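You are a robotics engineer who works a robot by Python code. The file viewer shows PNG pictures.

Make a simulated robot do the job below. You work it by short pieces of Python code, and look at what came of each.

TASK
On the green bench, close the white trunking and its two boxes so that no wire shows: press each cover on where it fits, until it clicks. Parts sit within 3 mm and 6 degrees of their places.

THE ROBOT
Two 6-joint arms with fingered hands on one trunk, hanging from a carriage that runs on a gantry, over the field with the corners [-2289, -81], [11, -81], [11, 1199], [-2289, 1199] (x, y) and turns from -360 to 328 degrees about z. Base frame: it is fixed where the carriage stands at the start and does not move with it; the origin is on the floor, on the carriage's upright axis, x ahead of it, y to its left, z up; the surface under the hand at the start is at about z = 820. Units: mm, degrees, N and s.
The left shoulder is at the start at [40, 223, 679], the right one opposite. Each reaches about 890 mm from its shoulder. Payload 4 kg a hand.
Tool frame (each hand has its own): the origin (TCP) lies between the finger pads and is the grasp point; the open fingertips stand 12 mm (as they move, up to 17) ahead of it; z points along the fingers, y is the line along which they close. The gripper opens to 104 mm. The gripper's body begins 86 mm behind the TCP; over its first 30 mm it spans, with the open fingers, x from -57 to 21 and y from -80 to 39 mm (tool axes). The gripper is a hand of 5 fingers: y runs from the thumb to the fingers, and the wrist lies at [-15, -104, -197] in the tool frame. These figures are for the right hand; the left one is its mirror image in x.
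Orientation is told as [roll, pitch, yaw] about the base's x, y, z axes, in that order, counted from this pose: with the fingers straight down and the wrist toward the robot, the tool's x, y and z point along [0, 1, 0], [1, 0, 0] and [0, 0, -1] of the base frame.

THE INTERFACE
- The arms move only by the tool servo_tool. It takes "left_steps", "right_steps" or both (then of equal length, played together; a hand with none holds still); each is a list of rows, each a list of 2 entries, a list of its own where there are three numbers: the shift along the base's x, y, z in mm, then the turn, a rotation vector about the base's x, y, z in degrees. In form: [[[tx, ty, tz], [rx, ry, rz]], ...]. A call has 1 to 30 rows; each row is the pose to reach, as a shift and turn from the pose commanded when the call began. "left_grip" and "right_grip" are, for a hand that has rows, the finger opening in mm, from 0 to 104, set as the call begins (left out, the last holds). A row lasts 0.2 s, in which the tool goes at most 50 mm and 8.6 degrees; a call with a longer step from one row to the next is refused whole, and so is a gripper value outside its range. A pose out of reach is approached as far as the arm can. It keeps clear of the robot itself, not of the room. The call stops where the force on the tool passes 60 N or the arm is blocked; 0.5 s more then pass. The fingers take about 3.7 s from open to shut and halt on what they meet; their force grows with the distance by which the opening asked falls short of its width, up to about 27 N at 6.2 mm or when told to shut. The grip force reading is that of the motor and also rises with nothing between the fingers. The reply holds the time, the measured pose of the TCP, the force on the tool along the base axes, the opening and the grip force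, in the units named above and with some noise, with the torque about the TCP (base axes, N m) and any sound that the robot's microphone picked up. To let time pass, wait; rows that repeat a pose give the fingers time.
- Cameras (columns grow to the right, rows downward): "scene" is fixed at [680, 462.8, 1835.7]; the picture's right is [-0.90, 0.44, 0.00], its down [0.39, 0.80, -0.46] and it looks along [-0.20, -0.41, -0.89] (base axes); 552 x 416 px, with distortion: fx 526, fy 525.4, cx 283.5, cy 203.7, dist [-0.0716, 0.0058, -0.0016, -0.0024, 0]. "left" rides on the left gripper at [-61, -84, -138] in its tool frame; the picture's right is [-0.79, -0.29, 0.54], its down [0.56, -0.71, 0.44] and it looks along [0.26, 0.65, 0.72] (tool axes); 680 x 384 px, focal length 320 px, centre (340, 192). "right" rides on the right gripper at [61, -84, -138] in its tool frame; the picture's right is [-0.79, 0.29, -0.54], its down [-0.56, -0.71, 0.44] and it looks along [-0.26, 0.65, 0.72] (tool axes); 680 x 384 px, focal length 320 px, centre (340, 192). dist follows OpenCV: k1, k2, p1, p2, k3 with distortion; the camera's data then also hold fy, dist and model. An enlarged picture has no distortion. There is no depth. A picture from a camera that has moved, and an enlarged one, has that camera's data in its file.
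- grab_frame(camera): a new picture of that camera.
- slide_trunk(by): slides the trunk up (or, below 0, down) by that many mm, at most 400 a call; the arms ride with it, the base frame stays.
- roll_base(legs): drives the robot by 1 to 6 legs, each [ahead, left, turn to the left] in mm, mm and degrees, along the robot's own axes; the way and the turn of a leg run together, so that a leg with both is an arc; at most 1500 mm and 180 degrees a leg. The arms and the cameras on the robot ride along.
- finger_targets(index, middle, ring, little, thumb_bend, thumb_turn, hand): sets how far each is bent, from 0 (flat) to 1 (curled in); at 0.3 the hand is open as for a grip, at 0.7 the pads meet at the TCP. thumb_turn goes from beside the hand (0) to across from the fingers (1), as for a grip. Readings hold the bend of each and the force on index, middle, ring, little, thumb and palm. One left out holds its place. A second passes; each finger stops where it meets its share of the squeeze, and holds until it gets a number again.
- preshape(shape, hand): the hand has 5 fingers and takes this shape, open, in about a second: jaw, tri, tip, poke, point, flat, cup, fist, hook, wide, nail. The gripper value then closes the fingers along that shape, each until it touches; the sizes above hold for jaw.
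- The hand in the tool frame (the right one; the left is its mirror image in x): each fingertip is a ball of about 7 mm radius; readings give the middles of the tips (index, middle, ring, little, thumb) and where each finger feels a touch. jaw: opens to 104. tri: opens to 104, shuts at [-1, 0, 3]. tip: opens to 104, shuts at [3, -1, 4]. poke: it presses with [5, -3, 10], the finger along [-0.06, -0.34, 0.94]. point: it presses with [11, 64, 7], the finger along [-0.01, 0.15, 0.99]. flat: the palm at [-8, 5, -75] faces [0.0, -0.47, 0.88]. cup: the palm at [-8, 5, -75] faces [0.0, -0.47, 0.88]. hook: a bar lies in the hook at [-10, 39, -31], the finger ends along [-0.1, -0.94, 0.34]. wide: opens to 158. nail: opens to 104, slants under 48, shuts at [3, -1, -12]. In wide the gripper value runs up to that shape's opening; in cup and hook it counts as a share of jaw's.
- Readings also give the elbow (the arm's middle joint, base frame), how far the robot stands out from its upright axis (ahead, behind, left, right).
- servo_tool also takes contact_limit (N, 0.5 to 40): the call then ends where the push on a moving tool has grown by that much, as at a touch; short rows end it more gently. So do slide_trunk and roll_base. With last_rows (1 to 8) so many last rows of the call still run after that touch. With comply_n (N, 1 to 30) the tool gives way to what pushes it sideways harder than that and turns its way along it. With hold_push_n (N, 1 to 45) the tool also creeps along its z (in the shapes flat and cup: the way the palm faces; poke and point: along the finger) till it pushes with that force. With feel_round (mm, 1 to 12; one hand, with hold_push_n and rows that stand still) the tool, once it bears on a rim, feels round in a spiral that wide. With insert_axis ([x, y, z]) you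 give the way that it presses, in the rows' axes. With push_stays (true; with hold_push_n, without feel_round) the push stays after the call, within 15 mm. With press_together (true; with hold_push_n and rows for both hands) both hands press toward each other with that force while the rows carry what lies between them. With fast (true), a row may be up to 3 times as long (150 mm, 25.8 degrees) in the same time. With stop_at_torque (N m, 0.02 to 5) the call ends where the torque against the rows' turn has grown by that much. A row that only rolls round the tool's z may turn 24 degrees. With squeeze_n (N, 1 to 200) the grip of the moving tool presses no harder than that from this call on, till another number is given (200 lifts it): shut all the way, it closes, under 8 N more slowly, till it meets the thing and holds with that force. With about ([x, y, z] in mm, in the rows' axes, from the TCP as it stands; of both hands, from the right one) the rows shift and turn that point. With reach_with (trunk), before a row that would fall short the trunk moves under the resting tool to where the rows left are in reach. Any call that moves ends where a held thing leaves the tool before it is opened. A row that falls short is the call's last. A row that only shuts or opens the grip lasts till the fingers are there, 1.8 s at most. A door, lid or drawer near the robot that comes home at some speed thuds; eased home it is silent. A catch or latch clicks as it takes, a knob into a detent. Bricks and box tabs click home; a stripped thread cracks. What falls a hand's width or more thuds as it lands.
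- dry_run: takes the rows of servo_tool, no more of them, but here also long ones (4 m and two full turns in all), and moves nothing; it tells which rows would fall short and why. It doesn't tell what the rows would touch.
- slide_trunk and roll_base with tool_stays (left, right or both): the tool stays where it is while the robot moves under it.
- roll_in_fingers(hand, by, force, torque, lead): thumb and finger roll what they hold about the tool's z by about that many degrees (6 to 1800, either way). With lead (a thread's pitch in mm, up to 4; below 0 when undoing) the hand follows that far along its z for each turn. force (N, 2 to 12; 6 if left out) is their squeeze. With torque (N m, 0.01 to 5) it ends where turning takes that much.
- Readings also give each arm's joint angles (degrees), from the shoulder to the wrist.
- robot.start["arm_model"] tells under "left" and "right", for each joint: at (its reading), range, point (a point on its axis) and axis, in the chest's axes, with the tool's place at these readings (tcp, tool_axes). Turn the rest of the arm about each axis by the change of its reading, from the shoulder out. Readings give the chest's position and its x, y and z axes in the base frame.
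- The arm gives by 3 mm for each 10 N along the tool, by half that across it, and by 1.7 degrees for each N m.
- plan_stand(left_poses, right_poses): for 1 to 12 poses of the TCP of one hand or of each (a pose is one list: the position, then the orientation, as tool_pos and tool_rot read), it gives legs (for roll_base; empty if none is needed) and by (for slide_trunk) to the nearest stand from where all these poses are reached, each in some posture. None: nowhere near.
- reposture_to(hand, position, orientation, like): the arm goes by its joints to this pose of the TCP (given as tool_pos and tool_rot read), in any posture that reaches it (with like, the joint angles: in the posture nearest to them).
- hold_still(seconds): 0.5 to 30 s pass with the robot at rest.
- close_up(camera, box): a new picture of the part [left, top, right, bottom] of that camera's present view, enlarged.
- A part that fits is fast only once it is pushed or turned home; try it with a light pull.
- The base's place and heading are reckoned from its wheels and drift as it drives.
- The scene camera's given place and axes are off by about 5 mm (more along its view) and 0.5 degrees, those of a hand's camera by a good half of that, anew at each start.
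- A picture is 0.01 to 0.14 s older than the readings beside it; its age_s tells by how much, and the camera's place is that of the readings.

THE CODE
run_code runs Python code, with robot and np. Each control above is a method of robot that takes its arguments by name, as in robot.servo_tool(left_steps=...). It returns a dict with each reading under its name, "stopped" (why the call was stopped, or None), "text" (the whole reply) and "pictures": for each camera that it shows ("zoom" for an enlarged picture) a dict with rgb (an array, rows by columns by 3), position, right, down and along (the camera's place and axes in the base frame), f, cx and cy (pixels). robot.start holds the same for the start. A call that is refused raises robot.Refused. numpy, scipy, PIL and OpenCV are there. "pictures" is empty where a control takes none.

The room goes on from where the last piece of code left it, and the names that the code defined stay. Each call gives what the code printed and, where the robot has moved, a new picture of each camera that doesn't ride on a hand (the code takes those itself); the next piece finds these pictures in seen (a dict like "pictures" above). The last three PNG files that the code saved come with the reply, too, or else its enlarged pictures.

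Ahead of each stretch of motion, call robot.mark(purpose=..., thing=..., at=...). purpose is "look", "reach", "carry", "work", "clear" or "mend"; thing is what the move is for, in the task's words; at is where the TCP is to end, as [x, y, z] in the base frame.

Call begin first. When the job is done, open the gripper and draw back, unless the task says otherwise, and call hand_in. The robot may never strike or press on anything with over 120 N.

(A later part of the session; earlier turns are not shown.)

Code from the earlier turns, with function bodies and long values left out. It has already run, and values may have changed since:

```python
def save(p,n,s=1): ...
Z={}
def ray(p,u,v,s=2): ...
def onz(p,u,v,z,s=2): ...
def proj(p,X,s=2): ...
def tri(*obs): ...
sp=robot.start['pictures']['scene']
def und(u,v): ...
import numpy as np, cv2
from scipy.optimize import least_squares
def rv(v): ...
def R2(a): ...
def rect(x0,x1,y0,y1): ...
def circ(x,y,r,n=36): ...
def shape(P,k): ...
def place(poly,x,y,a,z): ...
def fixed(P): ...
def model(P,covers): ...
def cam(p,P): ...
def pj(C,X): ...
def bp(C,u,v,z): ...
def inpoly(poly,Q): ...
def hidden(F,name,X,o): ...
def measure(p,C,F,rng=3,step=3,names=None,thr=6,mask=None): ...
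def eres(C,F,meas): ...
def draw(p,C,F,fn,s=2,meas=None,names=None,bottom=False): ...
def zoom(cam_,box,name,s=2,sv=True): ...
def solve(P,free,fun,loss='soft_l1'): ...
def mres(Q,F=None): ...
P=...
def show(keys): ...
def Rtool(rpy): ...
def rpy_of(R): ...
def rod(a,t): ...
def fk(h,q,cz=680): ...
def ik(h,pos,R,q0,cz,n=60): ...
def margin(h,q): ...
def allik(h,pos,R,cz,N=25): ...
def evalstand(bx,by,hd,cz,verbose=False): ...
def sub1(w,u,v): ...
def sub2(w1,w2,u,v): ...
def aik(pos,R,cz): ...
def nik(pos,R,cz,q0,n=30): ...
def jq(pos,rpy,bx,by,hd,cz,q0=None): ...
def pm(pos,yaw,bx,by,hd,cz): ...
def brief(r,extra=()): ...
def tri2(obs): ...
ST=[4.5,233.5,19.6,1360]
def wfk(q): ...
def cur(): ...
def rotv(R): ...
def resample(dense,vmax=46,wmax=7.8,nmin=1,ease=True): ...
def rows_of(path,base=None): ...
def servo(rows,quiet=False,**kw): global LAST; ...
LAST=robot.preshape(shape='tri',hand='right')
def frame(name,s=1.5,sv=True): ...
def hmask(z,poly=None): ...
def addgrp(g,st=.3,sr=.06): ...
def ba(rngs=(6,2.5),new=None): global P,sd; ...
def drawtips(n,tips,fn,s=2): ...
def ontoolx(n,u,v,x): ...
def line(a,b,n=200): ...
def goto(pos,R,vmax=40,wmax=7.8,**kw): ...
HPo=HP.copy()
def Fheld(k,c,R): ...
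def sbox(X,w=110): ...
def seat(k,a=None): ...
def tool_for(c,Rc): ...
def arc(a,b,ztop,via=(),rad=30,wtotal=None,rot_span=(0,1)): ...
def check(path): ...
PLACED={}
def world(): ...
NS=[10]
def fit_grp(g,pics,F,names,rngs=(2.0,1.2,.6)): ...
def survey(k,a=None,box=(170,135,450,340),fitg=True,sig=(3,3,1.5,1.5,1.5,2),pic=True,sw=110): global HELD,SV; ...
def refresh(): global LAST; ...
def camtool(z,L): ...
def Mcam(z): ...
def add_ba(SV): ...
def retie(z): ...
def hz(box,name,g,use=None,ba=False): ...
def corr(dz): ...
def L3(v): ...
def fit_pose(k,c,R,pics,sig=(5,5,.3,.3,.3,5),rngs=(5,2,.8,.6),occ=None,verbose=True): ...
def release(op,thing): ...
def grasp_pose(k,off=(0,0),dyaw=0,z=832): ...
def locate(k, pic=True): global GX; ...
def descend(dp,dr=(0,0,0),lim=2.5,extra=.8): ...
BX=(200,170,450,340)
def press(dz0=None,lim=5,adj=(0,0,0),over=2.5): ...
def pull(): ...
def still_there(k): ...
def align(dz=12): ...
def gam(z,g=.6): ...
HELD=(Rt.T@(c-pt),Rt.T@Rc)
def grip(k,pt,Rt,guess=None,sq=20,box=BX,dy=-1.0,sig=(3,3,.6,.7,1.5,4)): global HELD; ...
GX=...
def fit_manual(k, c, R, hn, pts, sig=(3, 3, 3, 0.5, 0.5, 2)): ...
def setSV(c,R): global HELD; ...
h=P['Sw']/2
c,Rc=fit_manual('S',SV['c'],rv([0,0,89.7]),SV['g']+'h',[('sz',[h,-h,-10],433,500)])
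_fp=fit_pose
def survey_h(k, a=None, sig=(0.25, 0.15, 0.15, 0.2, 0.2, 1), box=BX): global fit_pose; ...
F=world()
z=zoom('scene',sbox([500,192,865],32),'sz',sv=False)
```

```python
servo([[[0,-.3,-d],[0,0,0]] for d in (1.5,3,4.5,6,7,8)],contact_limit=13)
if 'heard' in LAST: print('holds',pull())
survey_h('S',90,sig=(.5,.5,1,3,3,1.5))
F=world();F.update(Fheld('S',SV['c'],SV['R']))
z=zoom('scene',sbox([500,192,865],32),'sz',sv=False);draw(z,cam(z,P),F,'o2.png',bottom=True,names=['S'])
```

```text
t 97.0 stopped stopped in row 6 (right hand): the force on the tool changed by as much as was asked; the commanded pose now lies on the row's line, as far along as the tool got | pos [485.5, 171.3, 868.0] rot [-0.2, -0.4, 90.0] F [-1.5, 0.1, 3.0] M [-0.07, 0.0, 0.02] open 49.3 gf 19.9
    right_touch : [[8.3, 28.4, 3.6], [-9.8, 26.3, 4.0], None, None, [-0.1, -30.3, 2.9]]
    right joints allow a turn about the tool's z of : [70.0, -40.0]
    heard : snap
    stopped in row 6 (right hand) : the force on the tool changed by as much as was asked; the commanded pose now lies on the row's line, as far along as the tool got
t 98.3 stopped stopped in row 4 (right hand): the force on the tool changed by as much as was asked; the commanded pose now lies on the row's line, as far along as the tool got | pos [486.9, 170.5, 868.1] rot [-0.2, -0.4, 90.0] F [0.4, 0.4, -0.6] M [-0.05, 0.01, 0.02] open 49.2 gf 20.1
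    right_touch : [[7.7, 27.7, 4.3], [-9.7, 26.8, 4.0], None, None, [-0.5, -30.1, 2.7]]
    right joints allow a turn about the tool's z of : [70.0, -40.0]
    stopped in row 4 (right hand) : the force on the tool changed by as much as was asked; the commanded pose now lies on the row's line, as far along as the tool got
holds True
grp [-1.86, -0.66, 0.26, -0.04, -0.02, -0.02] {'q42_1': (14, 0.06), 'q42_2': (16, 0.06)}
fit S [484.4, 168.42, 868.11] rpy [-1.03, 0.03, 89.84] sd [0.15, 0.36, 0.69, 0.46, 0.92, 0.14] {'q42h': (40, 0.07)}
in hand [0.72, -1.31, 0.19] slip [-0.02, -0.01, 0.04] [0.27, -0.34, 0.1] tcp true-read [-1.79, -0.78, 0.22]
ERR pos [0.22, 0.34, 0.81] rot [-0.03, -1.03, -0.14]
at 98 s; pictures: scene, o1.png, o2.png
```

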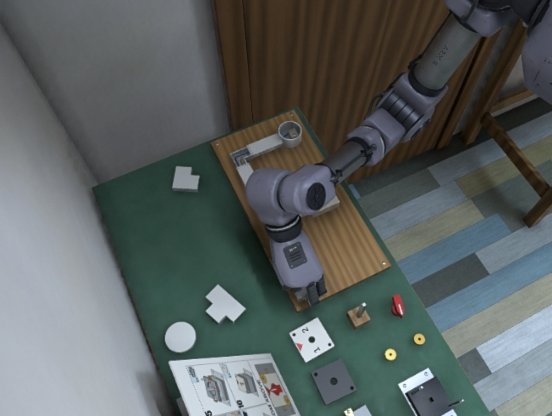

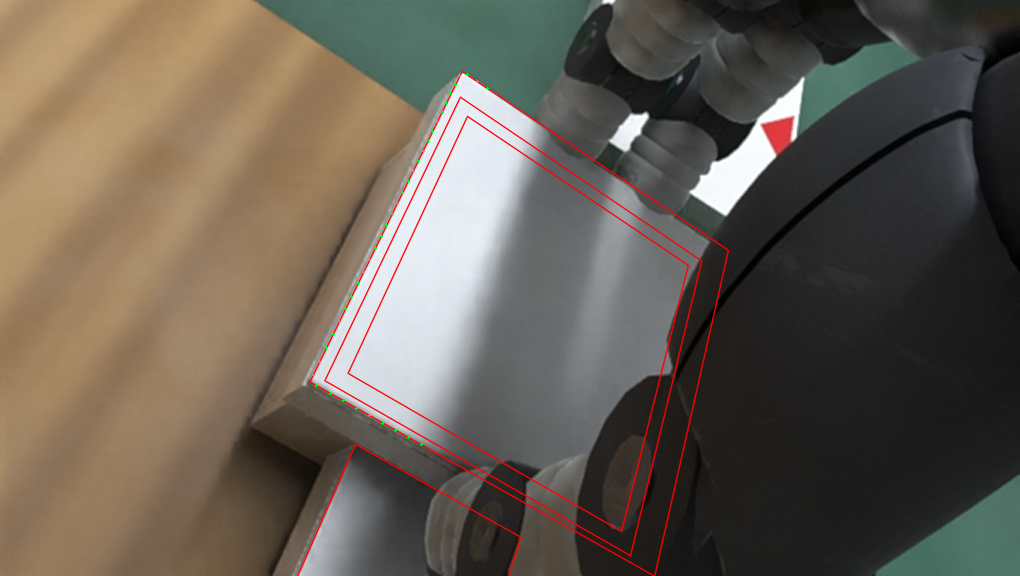

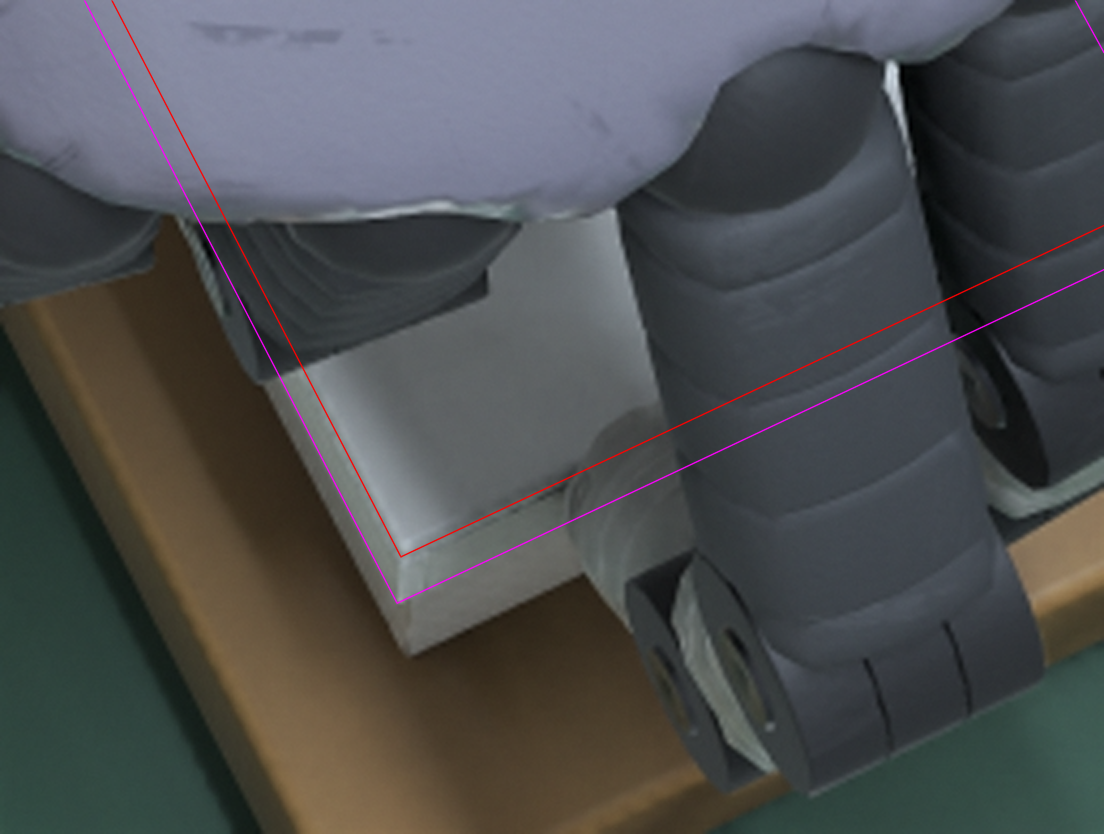

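```python
PLACED['S']=(SV['c'],seat('S',90)[1])
rp=robot.start['pictures']['right'];rp['cam']='right'
def bearing(p,u,v):
    C=cam(p,P);d=C[1]@np.array([(u-C[3][0])/C[2],(v-C[3][1])/C[2],1]);return C[0][:2],d[:2]/np.linalg.norm(d[:2])
for a in [(30,72),(70,145)]:
  for b in [(1000,150),(900,195),(540,388)]:
    o1,d1=bearing(sp,*und(*a));o2,d2=bearing(rp,b[0]/1.5,b[1]/1.5);t=np.linalg.solve(np.c_[d1,-d2],o2-o1);print(o1+d1*t[0])
C=cam(Z['sH'],P);print('table edge',bp(C,10/2,100/2,P['zb']),bp(C,280/2,830/2,P['zb']),P['Rx'],P['Ry'],P['Tx'],P['Ty'],P['Ta'])
p_,R_=cur();Z['f']=retie(frame('f',sv=False))
print('PIP cap',[ontoolx('f',560*4/3,243*4/3,x) for x in (17,19,21)])
for y in (-20,0,20,40): print('Rp',y,jq([745,155,832],[0,0,y],*ST))
for y in (-90,-75,-60,-45,-30): print('Rq',y,jq([352,-163,868],[0,0,y],*ST),jq([352,-163,895],[0,0,y],*ST))
```

```text
[ 811.  -391.8]
[ 810.1 -386. ]
[ 812.6 -401.9]
[ 821.  -399.8]
[ 820.  -393.7]
[ 822.8 -410.2]
table edge [804.1  49.8 821.1] [804.  194.3 821.1] 745.8821510941765 154.73406681742983 640.7778258529345 131.5733089425351 202.58642337129265
PIP cap [array([ 17. ,  33.7, -38.3]), array([ 19. ,  28.5, -42.7]), array([ 21. ,  23.3, -47. ])]
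Rp -20 (array([ 39.9,  -0.8,   0. ,  33.5, -32.2, -48.1,  56.4]), array([ 345.1,  123.3, 1115.4]), array([ 641.6,  176.6, 1029.3]))
Rp 0 (array([ 36.4,   1.8,   0. ,  42.7, -14.2, -44.6,  26. ]), array([ 335.8,  103.5, 1101.1]), array([ 640.4,  140. , 1029.3]))
Rp 20 (array([ 36.9,   5.2,   0. ,  45.3,   7.6, -45.5,  -5.7]), array([ 344.2,   84.6, 1104.2]), array([ 651.9,  105.1, 1029.3]))
Rp 40 (array([ 42.2,   8.8,   0. ,  38.6,  27.9, -49.5, -36.7]), array([ 371.1,   71.4, 1128.5]), array([ 674.6,   76.3, 1029.3]))
Rq -90 (array([ -33.9,   31.6,    0. ,  120.2,   -4.5, -104. ,  123.1]), array([  47.1, -179.7, 1100. ]), array([ 336.9,  -58.4, 1065.4])) (array([ -36. ,   37. ,    0. ,  125.7,    0.4, -107.8,  127.1]), array([  57.2, -204.1, 1119.8]), array([ 337. ,  -58.5, 1092.3]))
Rq -75 (array([-40.2,  33.9,   0. , 122.2,  -8.1, -93.3, 114.9]), array([  29.4, -198.2, 1122.4]), array([ 310.4,  -65.9, 1065.4])) (array([-43.2,  40.4,   0. , 127.7,  -3.4, -96.8, 119.9]), array([  43.4, -225.9, 1148.1]), array([ 310.4,  -66. , 1092.3]))
Rq -60 (array([-47.5,  38.7,   0. , 123.4, -10.2, -81.2, 110.1]), array([  21.9, -225.5, 1156.2]), array([ 286.7,  -80. , 1065.3])) (array([-52.5,  47.9,   0. , 128.9,  -5.8, -84.2, 118. ]), array([  47.5, -258.8, 1195.4]), array([ 286.7,  -80. , 1092.3]))
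Rq -45 (array([-55.9,  46.6,   0. , 123.2, -12.7, -68.2, 109.5]), array([  32.2, -258.6, 1202.3]), array([ 267.4,  -99.7, 1065.3])) None
Rq -30 (array([-66.8,  59.6,   0. , 120.9, -19.1, -55.2, 117.9]), array([  77.3, -292.5, 1263.6]), array([ 254. , -123.8, 1065.3])) None
at 98 s; pictures: none, as the robot has not moved
```

```python
C=cam(sp,P);print('door foot',[bp(C,*und(u,v),0) for u,v in ((355,183),(400,162),(465,130))])
C=cam(Z['q37s'],P);Rq=Rtool([0,0,-5.4]);print('knuckles',[Rq.T@(bp(C,u/1.5,v/1.5,851.2+42)-[687.5,34.9,851.2]) for u,v in ((108,262),(183,335))])
gp,gR=grasp_pose('L',(0,27.5));print(gp,rpy_of(gR))
for z_ in (832,850,880): print(jq([gp[0],gp[1],z_],[0,0,60],*ST))
for z_ in (852,868,880): print(jq([484,-135.5,z_],[0,0,2],*ST))
path=resample(arc(cur(),(gp+[0,0,20],gR),892,via=[[560,-20,892]],rad=16),vmax=36);check(path)
```

```text
door foot [array([ -55.7, -370.3,    0. ]), array([-274.4, -375. ,    0. ]), array([-617.9, -389.2,    0. ])]
knuckles [array([-18.4,  66. , -42. ]), array([  7.9,  52.9, -42. ])]
[ 595.  -152.6  832. ] [ 0.   0.  60.1]
(array([  7.3,  47.8,   0. ,  65.3,  83.1, -64. , -69.7]), array([ 258.4, -183.6, 1134.8]), array([ 555.7, -250.6, 1029.3]))
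(array([  5.2,  50.2,   0. ,  69.5,  84.5, -63.7, -66.5]), array([ 252.9, -195.6, 1143.5]), array([ 555.7, -250.6, 1047.3]))
(array([  2.1,  54.5,   0. ,  75.5,  87.2, -63. , -61.8]), array([ 246.5, -214.5, 1161.5]), array([ 555.7, -250.6, 1077.3]))
(array([-38.5,  52.4,   0. , 107.4,   9.9, -35.8,  56.2]), array([ 107.7, -256.1, 1177. ]), array([ 380.1, -154.2, 1049.3]))
(array([-42.4,  58.1,   0. , 109.5,   7.7, -35. ,  64.3]), array([ 120.7, -272. , 1205.1]), array([ 380.1, -154.2, 1065.3]))
(array([-46.6,  64.1,   0. , 110.6,   4.1, -33.5,  73.9]), array([ 137.6, -284.4, 1234.6]), array([ 380.1, -154.2, 1077.3]))
rows 12 margin (np.float64(20.80646454270024), 5) ymin -251 qend [  5.   50.5   0.   69.9  84.7 -63.8 -66.3] | every row is in reach
at 98 s; pictures: scene
```

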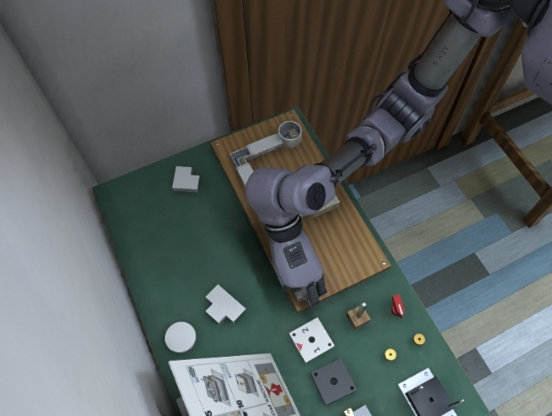

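```python
release(68,'square box lid');HP=HPo
robot.mark(purpose='reach',thing='corner cover',at=L3(gp))
path=resample(arc(cur(),(gp+[0,0,21],gR),892,rad=12),vmax=38)
servo(rows_of(path),right_grip=46);print(LAST['right_fingertips']);pt,Rt=locate('L');print(gp-pt);print(still_there('L'))
```

```text
t 99.8 stopped None | pos [486.8, 170.4, 868.3] rot [-0.2, -0.5, 90.0] F [-0.2, 0.2, 0.0] M [-0.01, 0.01, -0.02] open 68.3 gf 0.0
    left_mean force : [0.01, 0.09, -0.16]
    right_mean force : [0.17, 0.32, -0.41]
    right joints allow a turn about the tool's z of : [70.0, -40.0]
t 102.7 stopped None | pos [594.7, -151.6, 851.9] rot [0.1, -0.2, 60.2] F [0.1, 1.0, -0.4] M [-0.01, 0.02, -0.02] open 44.6 gf 0.0
    right joints allow a turn about the tool's z of : [210.0, -40.0]
[[8.5, 29.9, 4.2], [-10.7, 29.7, 4.0], [-25.7, -7.2, -54.8], [-41.9, -10.6, -61.8], [-0.1, -30.8, 3.4]]
grp [0.36, -2.16, 0.24, -0.11, -0.0, 0.14] {'q43_0': (96, 0.18), 'q43_1': (92, 0.4), 'q43_2': (31, 0.17), 'q43_3': (72, 0.24)}
true tcp [ 595.  -153.8  852.1] true-read [ 0.3 -2.2  0.2]
[ -0.    1.2 -20.1]
fit L [618.75, -166.46, 834.33] rpy [-0.04, -0.06, 59.85] sd [0.05, 0.04, 0.08, 0.09, 0.09, 0.1] {'q43h': (59, 0.24), 'q43s': (42, 0.2)}
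True
at 103 s; pictures: scene, o1.png, o2.png
```

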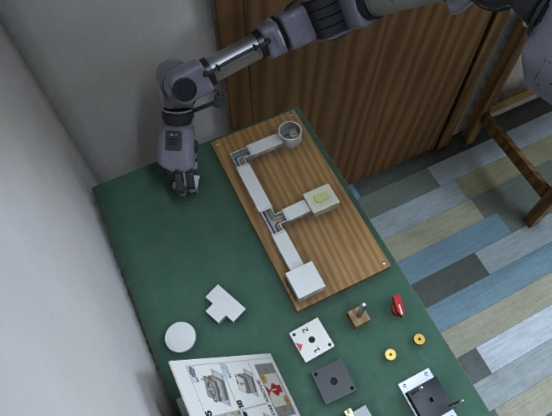

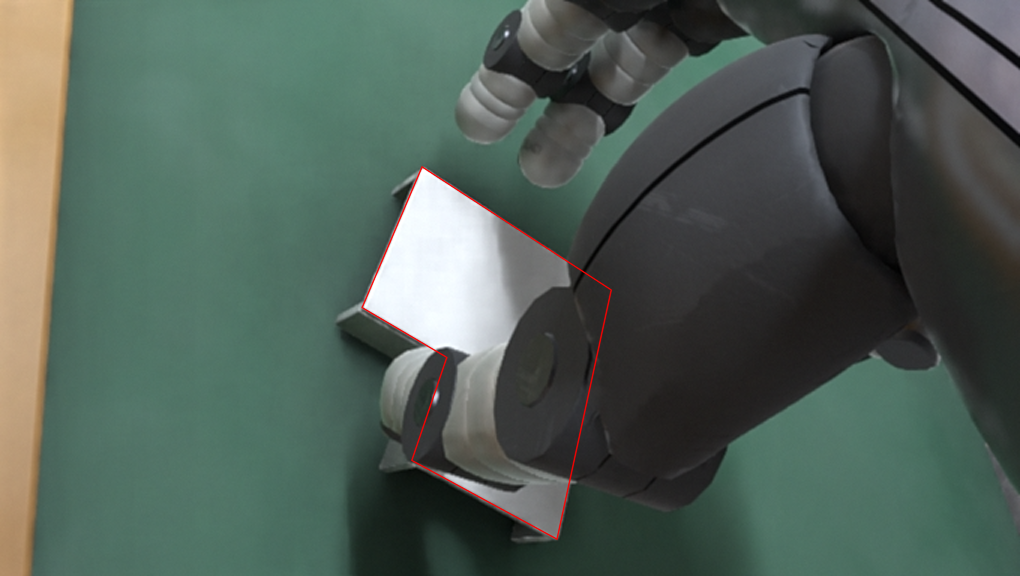

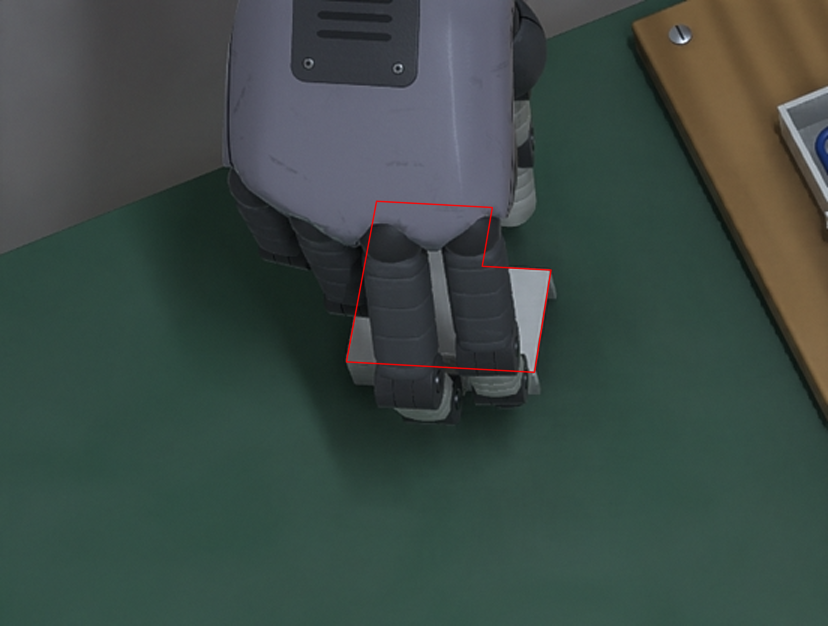

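```python
descend((gp-pt)+[0,0,1.2],extra=0);pt,Rt=locate('L');print('local',R2(-P['La'])@(pt[:2]-[P['Lx'],P['Ly']]))
if still_there('L') and pt[2]<835:
    HP=HPo;grip('L',pt,Rt,guess=-.5,box=(220,190,470,370))
```

```text
t 104.3 stopped None | pos [594.1, -150.3, 834.9] rot [0.1, -0.1, 60.2] F [0.0, 0.5, 1.1] M [0.02, 0.0, 0.01] open 44.6 gf 0.1
    right joints allow a turn about the tool's z of : [200.0, -30.0]
grp [-0.83, -0.72, 0.08, -0.22, -0.09, 0.16] {'q44_0': (92, 0.18), 'q44_1': (62, 0.25), 'q44_2': (21, 0.49), 'q44_3': (44, 0.24)}
true tcp [ 593.4 -151.3  835. ] true-read [-0.7 -1.   0.1]
local [ 0.4 29.5]
fit L [618.7, -166.53, 834.38] rpy [0.06, -0.05, 59.63] sd [0.05, 0.05, 0.08, 0.09, 0.09, 0.11] {'q44h': (37, 0.34), 'q44s': (33, 0.16)}
t 105.8 stopped None | pos [593.9, -150.3, 834.9] rot [0.1, -0.1, 60.2] F [1.1, -0.5, -0.1] M [0.01, 0.0, 0.0] open 28.7 gf 20.0
    left_mean force : [0.15, 0.11, 0.09]
    right_mean force : [0.13, -0.04, -0.12]
    right_touch : [[7.9, 18.4, 3.8], [-10.1, 17.7, 4.0], None, None, [-0.3, -15.6, 2.9]]
    right joints allow a turn about the tool's z of : [200.0, -30.0]
[9.5, 10.0, 0.0, 0.0, 19.3, 0.0] [[7.2, 22.2, 3.8], [-9.9, 22.5, 2.9], [-25.8, -6.8, -59.8], [-42.0, -10.6, -66.5], [0.4, -22.5, 3.5]]
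fit L [619.25, -166.14, 834.41] rpy [0.45, -0.0, 58.64] sd [0.09, 0.07, 0.12, 0.31, 0.32, 0.2] {'q44g': (28, 0.35), 'q44gs': (29, 0.45)}
in hand [-29.8  -0.1   0.6]
at 106 s; pictures: scene, o1.png, o2.png
```

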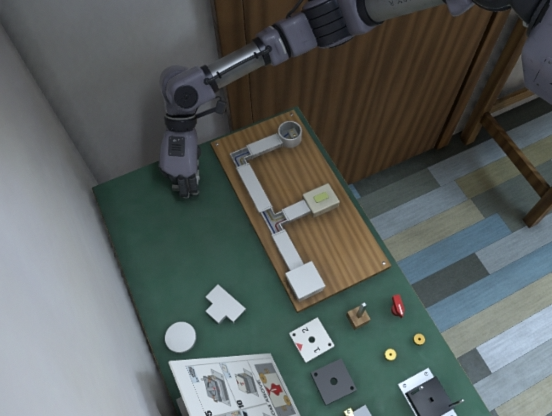

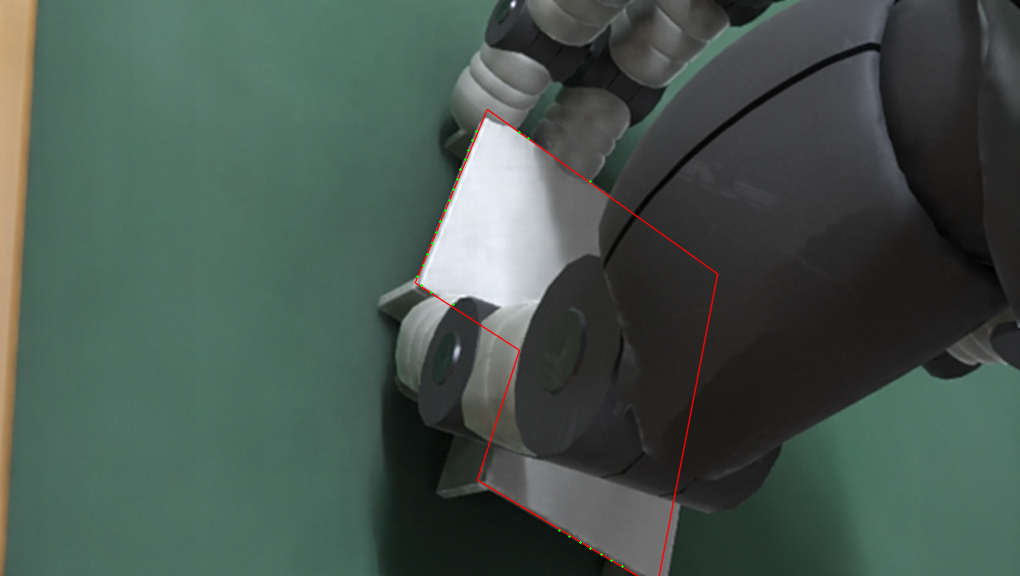

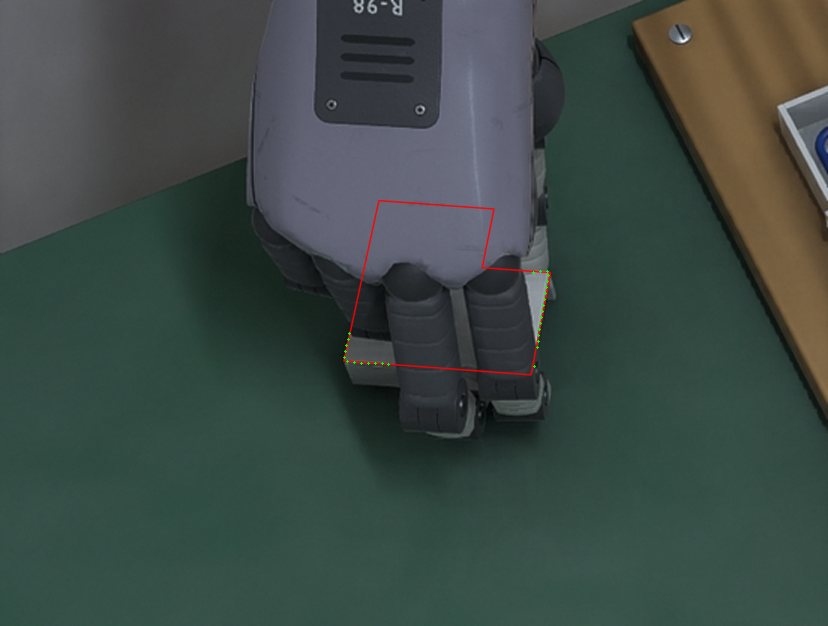

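```python
HELD=(HELD[0]+[-.6,0,0],HELD[1])
BL=(240,190,480,384)
HP=np.array([(1020,228),(860,195),(695,148),(645,165),(550,226),(526,262),(500,284),(490,322),(503,338),(523,345),(533,368),(556,372),(556,404),(525,420),(470,423),(460,450),(483,492),(560,512),(630,530),(668,492),(720,464),(764,464),(855,576),(1020,576)])/1.5
cs,Rs=seat('L');tp,tR=tool_for(cs+[0,0,16],Rs);print(cs,tp,rpy_of(tR))
path=resample(arc(cur(),(tp,tR),878,rad=14,rot_span=(0,.95)),vmax=28);check(path);print(np.array([np.r_[p,rpy_of(R)[2]] for p,R in path]))
if robot.dry_run(right_steps=rows_of(path+[(tp-[0,0,19],tR)]))['text'].startswith('every'):
    robot.mark(purpose='carry',thing='corner cover',at=L3(tp-[0,0,16]))
    servo(rows_of(path));GX=np.zeros(6);print(LAST['right_elbow'],LAST['stands out'])
    survey('L',box=BL,sig=(1,1,1,1.5,1.5,1.5),sw=80);
```

```text
[ 484.1 -163.   854.7] [ 483.3 -132.6  871. ] [-0.5  0.1  1.7]
rows 11 margin (np.float64(23.38026274287006), 0) ymin -278 qend [-42.2  57.9   0.  110.6   7.3 -36.7  64.5] | every row is in reach
[[ 593.9 -150.3  847.6   60.2]
 [ 592.  -150.   872.5   59.1]
 [ 579.2 -147.9  878.    52. ]
 [ 566.5 -145.9  878.    44.9]
 [ 554.  -143.9  878.    38. ]
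 [ 541.2 -141.8  878.    30.9]
 [ 528.5 -139.8  878.    23.8]
 [ 515.7 -137.8  878.    16.7]
 [ 503.2 -135.7  878.     9.7]
 [ 490.4 -133.7  877.6    2.6]
 [ 483.3 -132.6  871.     1.7]]
t 108.7 stopped None | pos [483.4, -132.5, 871.5] rot [-0.7, 0.2, 1.8] F [0.4, 0.7, 0.2] M [0.05, -0.01, 0.0] open 28.5 gf 20.3
    right_touch : [[7.9, 17.9, 3.9], [-9.6, 18.5, 4.0], None, None, [0.8, -16.1, 2.6]]
    right joints allow a turn about the tool's z of : [100.0, -30.0]
[120.3, -271.9, 1206.0] [447.0, 132.0, 681.0, 593.0]
grp [-1.07, -1.17, -0.02, -0.01, -0.11, -0.02] {'q45_0': (143, 0.06), 'q45_1': (47, 0.04), 'q45_2': (12, 0.04)}
fit L [483.18, -164.07, 871.56] rpy [-2.29, 0.34, 0.68] sd [0.09, 0.09, 0.2, 0.25, 0.55, 0.23] {'q45h': (39, 0.19), 'q45s': (32, 0.3)}
in hand [-30.34, -0.34, 0.48] slip [0.1, -0.2, -0.12] [0.36, -2.1, -0.62] tcp true-read [-0.82, -1.23, 0.16]
ERR pos [-0.88, -1.08, 16.85] rot [-2.29, 0.32, 0.71]
at 109 s; pictures: scene, o1.png, o2.png
```

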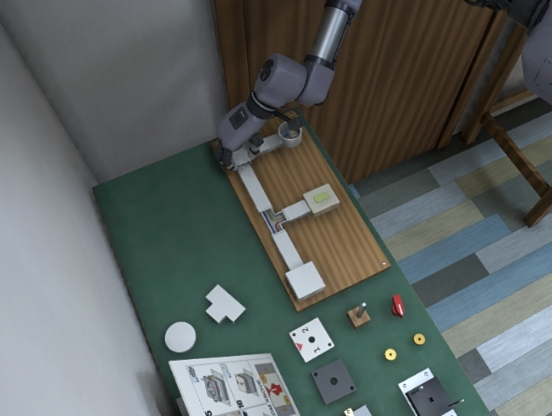

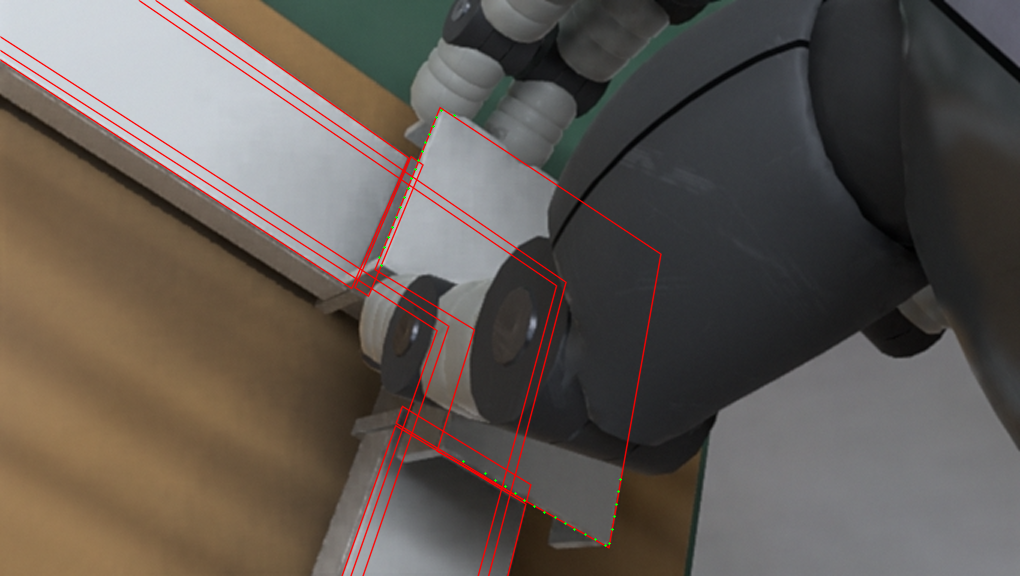

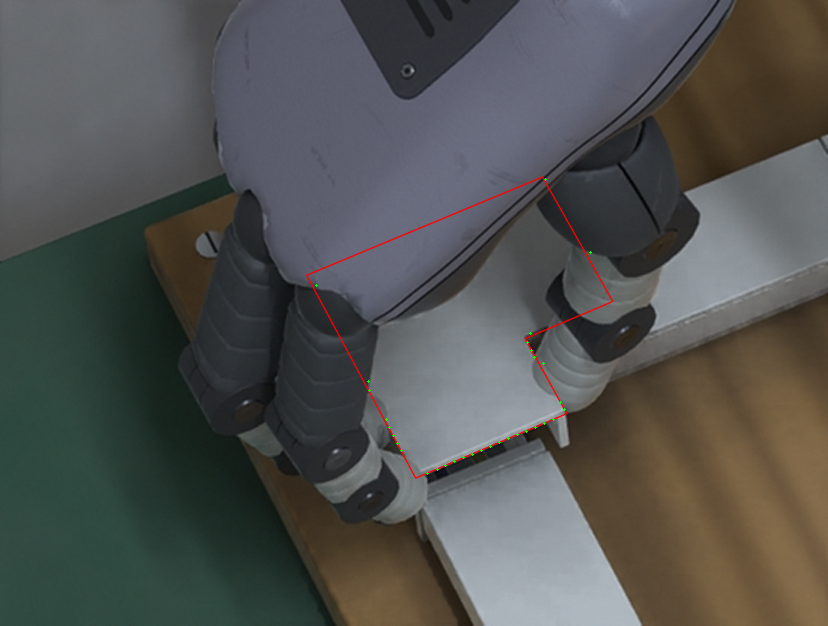

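```python
def enh(z,lo=30,hi=190):
    z2=dict(z);z2['rgb']=(255*np.clip((z['rgb']-float(lo))/(hi-lo),0,1)**.8).astype(np.uint8);return z2
z=zoom('scene',sbox([483,-130,865],30),'sz',sv=False);save(enh(z),'o1.png',2)
z=hz([290,215,400,277],'hz',SV['g']);save(enh(z,30,240),'o2.png',2)
z=hz([315,300,425,362],'hz2',SV['g']);save(enh(z,20,200),'o3.png',2)
def pverts(k,n):
    poly,h=shape(P,k);C=cam(Z[n],P)
    for i,v in enumerate(poly): print(n,i,v,pj(C,SV['c']+SV['R']@[v[0],v[1],0])[0]*2,pj(C,SV['c']+SV['R']@[v[0],v[1],-h])[0]*2)
for n in ('sz','hz','hz2'): pverts('L',n)
```

```text
sz 0 [ 17.5 -17.5] [ 34.2 -74.7] [49.7 20.2]
sz 1 [17.5 38.1] [351.9 516.6] [364.4 607.2]
sz 2 [-17.5  38.1] [792.4 328.7] [800.3 420.6]
sz 3 [-17.5  17.5] [671.1 109.8] [680.1 203.3]
sz 4 [-38.1  17.5] [926.4   1.8] [932.8  96.1]
sz 5 [-38.1 -17.5] [ 721.8 -360.9] [ 730.1 -264.1]
hz 0 [ 17.5 -17.5] [1494.   749.6] [1317.7  819.7]
hz 1 [17.5 38.1] [574.2 139.2] [432.5 244.6]
hz 2 [-17.5  38.1] [304.  814.3] [158.2 895.7]
hz 3 [-17.5  17.5] [ 717.6 1064.3] [ 552.7 1129.6]
hz 4 [-38.1  17.5] [ 562.1 1570.1] [ 392.5 1610.4]
hz 5 [-38.1 -17.5] [1277.6 1972.4] [1074.8 1987.6]
hz2 0 [ 17.5 -17.5] [1184.8 -301.4] [1008.5 -231.3]
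hz2 1 [17.5 38.1] [ 265.  -911.8] [ 123.3 -806.4]
hz2 2 [-17.5  38.1] [  -5.2 -236.7] [-151.  -155.3]
hz2 3 [-17.5  17.5] [408.4  13.3] [243.5  78.6]
hz2 4 [-38.1  17.5] [252.9 519.1] [ 83.3 559.4]
hz2 5 [-38.1 -17.5] [968.4 921.4] [765.6 936.6]
at 109 s; pictures: o1.png, o2.png, o3.png
```

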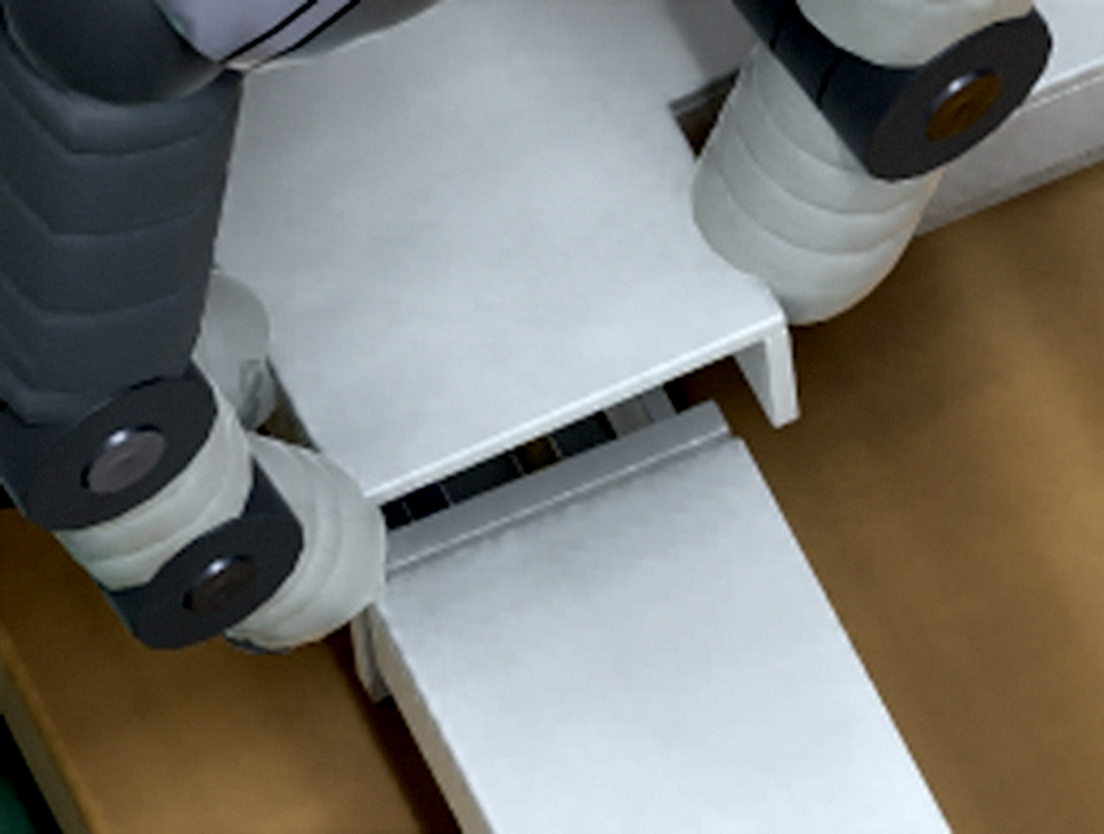

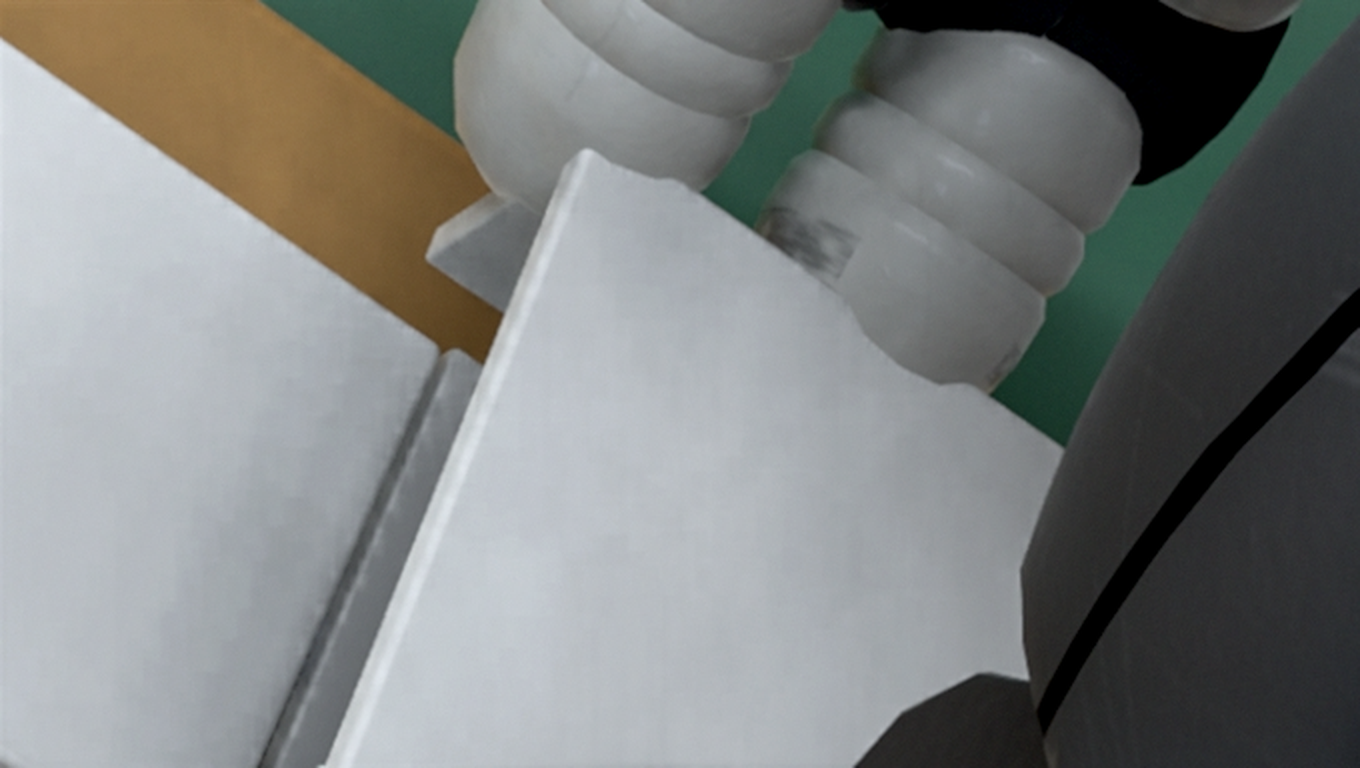

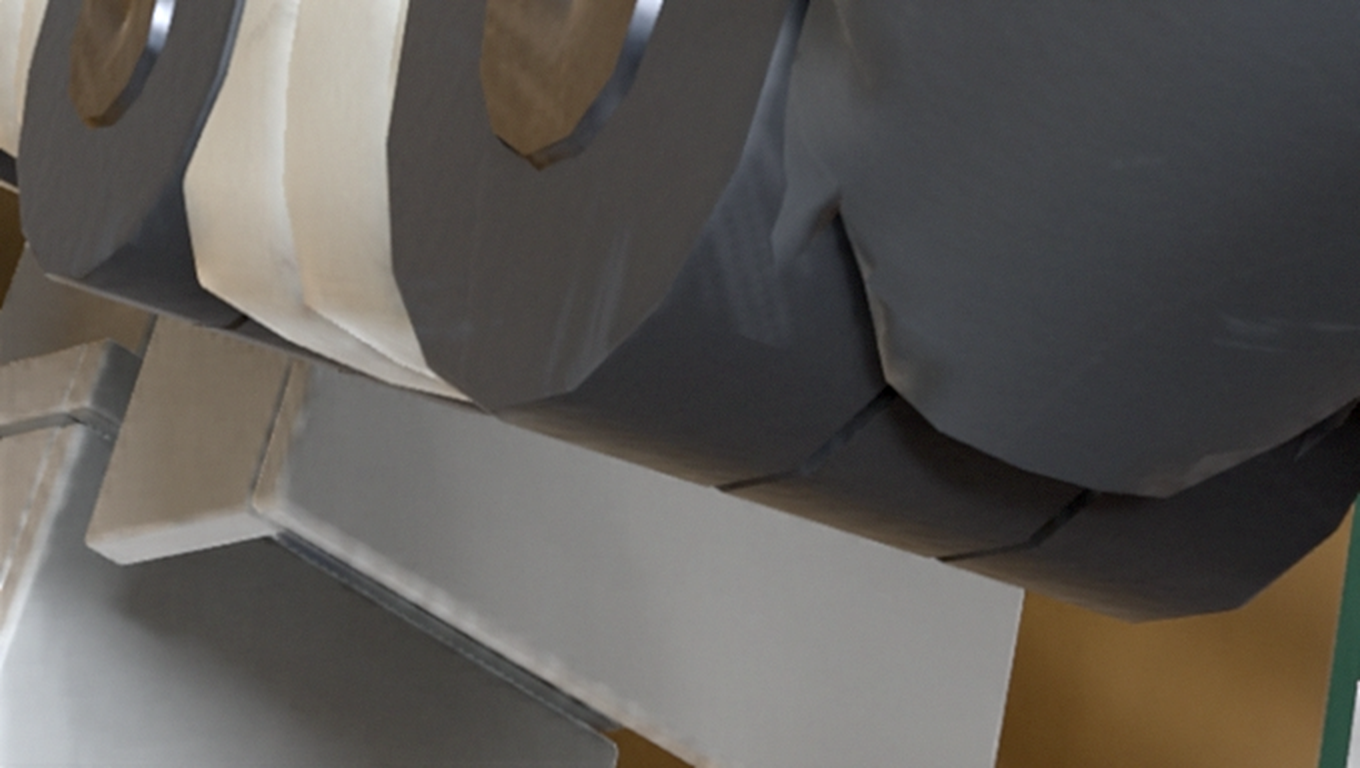

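```python
def fit_pts(k,pts,lines=(),sig=(3,3,3,3,3,3)):
    c,R=SV['c'],SV['R'];sig=np.array(sig,float)
    def f(x):
        Rr=rv(x[3:])@R;W=lambda X:c+x[:3]+Rr@np.array(X,float);r=[]
        for n,X,u,v in pts: r+=list(pj(cam(Z[n],P),W(X))[0]-[u/2,v/2])
        for n,A,B,u,v in lines:
            a,b=pj(cam(Z[n],P),np.array([W(A),W(B)]));t=(b-a)/np.linalg.norm(b-a);d=np.array([u/2,v/2])-a;r.append(t[0]*d[1]-t[1]*d[0])
        return np.r_[r,x/sig]
    s=least_squares(f,np.zeros(6),method='lm');x=s.x;print('res',s.fun[:-6],'sd',np.round(np.sqrt(np.diag(np.linalg.inv(s.jac.T@s.jac))),2).tolist())
    setSV(c+x[:3],rv(x[3:])@R)
h=17.5;e=38;H=-13
LP=[('hz',[h,e,0],589,143),('hz',[h,e,H],437,227),('hz',[h-2,e,H],423,261),('hz2',[-e,h,H],84,543),('hz2',[-e,h,0],275,503)]
LL=[('hz',[h,e,0],[h,-h,0],1064,447),('hz2',[-e,-h,0],[h,-h,0],1024,590),('hz2',[-e,-h,0],[h,-h,0],994,768)]
fit_pts('L',LP+[('sz',[-h,e,0],784,311),('sz',[-h,e,H],800,416),('sz',[-h,h,0],668,103)],LL+[('sz',[h,e,0],[h,-h,0],272,357)])
F=world();F.update(Fheld('L',SV['c'],SV['R']))
for n,fn in (('sz','o1.png'),('hz','o2.png'),('hz2','o3.png')): draw(enh(Z[n],20,220),cam(Z[n],P),F,fn,bottom=False,names=['L','b4','b5','d','b'],s=1.3)
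```

```text
res [ 0.  -8.1  1.2  1.2  1.4  0.6  4.   1.9 -1.7  2.   2.2  3.3  0.4 -1.9 -0.2  0.9 -4.2  0.5  0.5  3.3] sd [0.08, 0.06, 0.11, 0.16, 0.2, 0.14]
in hand [-30.3, -0.09, 0.46] ERR pos [-0.63, -1.03, 16.87] rot [-0.3, 1.08, 0.77]
at 109 s; pictures: o1.png, o2.png, o3.png
```

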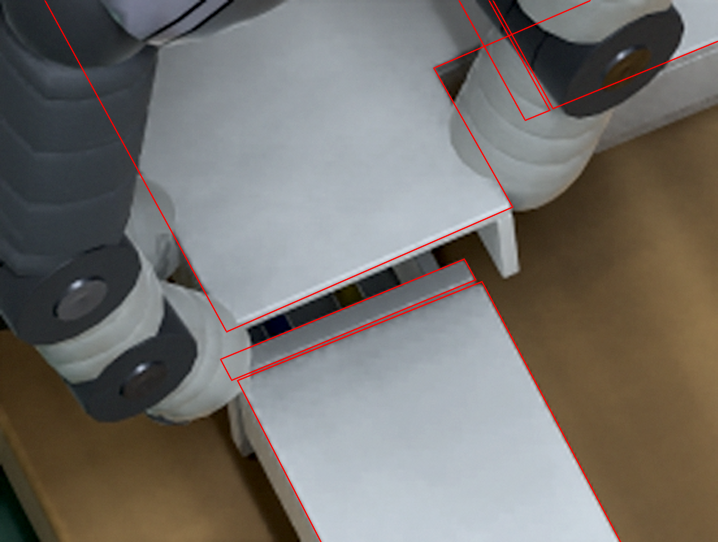

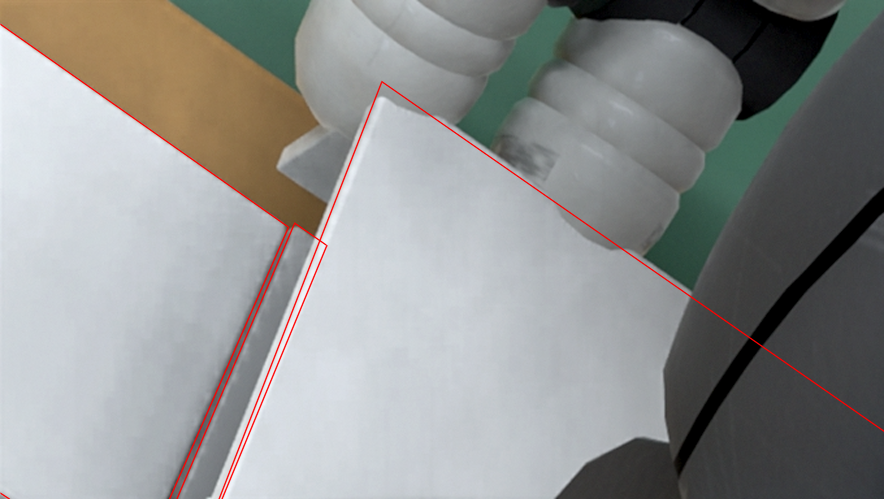

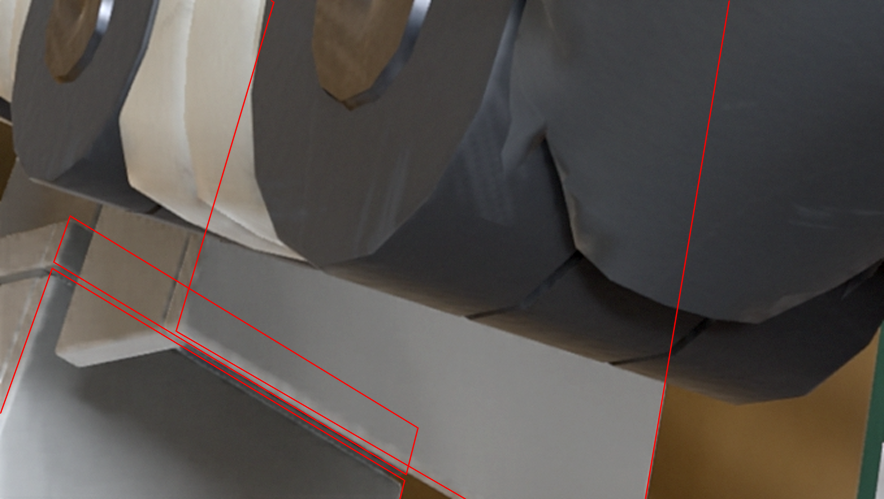

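```python
fit_pts('L',LP[1:]+[('sz',[-h,e,0],784,311),('sz',[-h,e,H],800,416),('sz',[-h,h,0],668,103)],LL+[('sz',[h,e,0],[h,-h,0],272,357),('hz',[h,e,0],[h,-h,0],730,213)])
def survey_rigid(k,a=None):
    global GX,SV
    NS[0]+=1;g='q%d'%NS[0];p_,R_=cur();tiles=[]
    for i,b in enumerate([[0,0,340,192],[0,192,340,384],[300,192,640,384],[300,0,640,192]]):
        hz(b,g+'_%d'%i,g);tiles.append(g+'_%d'%i)
    F=world();names=[n for n in F if n not in ('trunk','trunk_in') and not (n[:2]=='sq' and 'S' in PLACED) and not (n[:2]=='rd' and 'R' in PLACED)];F.update(Fheld(k,p_+R_@HELD[0],R_@HELD[1]))
    for k_,v in zip([g+'_%s%d'%(a_,i) for a_ in 'tr' for i in range(3)],GX): P[k_]=v
    x=GX=fit_grp(g,tiles,F,names)
    o=cam(Z[tiles[0]],P)[0]-x[:3];G=rv(x[3:]);pt=o+x[:3]+G@(p_-o);Rt=G@R_
    cs,Rs=seat(k,a);SV=dict(cs=cs,Rs=Rs,pt=pt,g=g,tiles=tiles,names=names);setSV(pt+Rt@HELD[0],Rt@HELD[1])
def viewL():
    F=world();F.update(Fheld('L',SV['c'],SV['R']))
    z=zoom('scene',sbox([483,-130,865],30),'sz',sv=False);draw(enh(z),cam(z,P),F,'o1.png',bottom=True,names=['L'])
    z=hz([270,215,450,384],'hz',SV['g']);draw(enh(z,20,230),cam(z,P),F,'o2.png',names=['L','d','b'])
align(13.3);survey_rigid('L');viewL()
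```

```text
res [ 1.3 -1.6  1.5 -2.2  3.5  0.1 -1.2 -0.3  2.8  2.7  1.5 -2.4  0.8  0.4 -2.6  0.3  0.2  2.6 -2.2] sd [0.08, 0.07, 0.11, 0.17, 0.2, 0.15]
in hand [-30.05, -0.18, 0.08] ERR pos [-0.72, -0.78, 17.25] rot [-0.08, 1.31, 0.63]
[ 1.1  0.8 -3.9] [ 0.1 -1.3 -0.6]
t 109.5 stopped None | pos [485.0, -134.1, 868.6] rot [-0.6, -0.9, 1.3] F [0.1, -1.3, 0.6] M [-0.01, -0.02, -0.03] open 28.5 gf 19.7
    right_touch : [[8.2, 17.9, 3.5], [-9.9, 17.7, 4.0], None, None, [0.2, -16.8, 3.4]]
    right joints allow a turn about the tool's z of : [110.0, -30.0]
grp [0.37, 0.28, -0.58, -0.12, -0.1, 0.03] {'q46_0': (70, 0.11), 'q46_1': (49, 0.04), 'q46_2': (12, 0.07)}
in hand [-30.05, -0.18, 0.08] ERR pos [2.09, -1.12, 13.89] rot [-0.06, 0.22, 0.17]
at 109 s; pictures: scene, o1.png, o2.png
```

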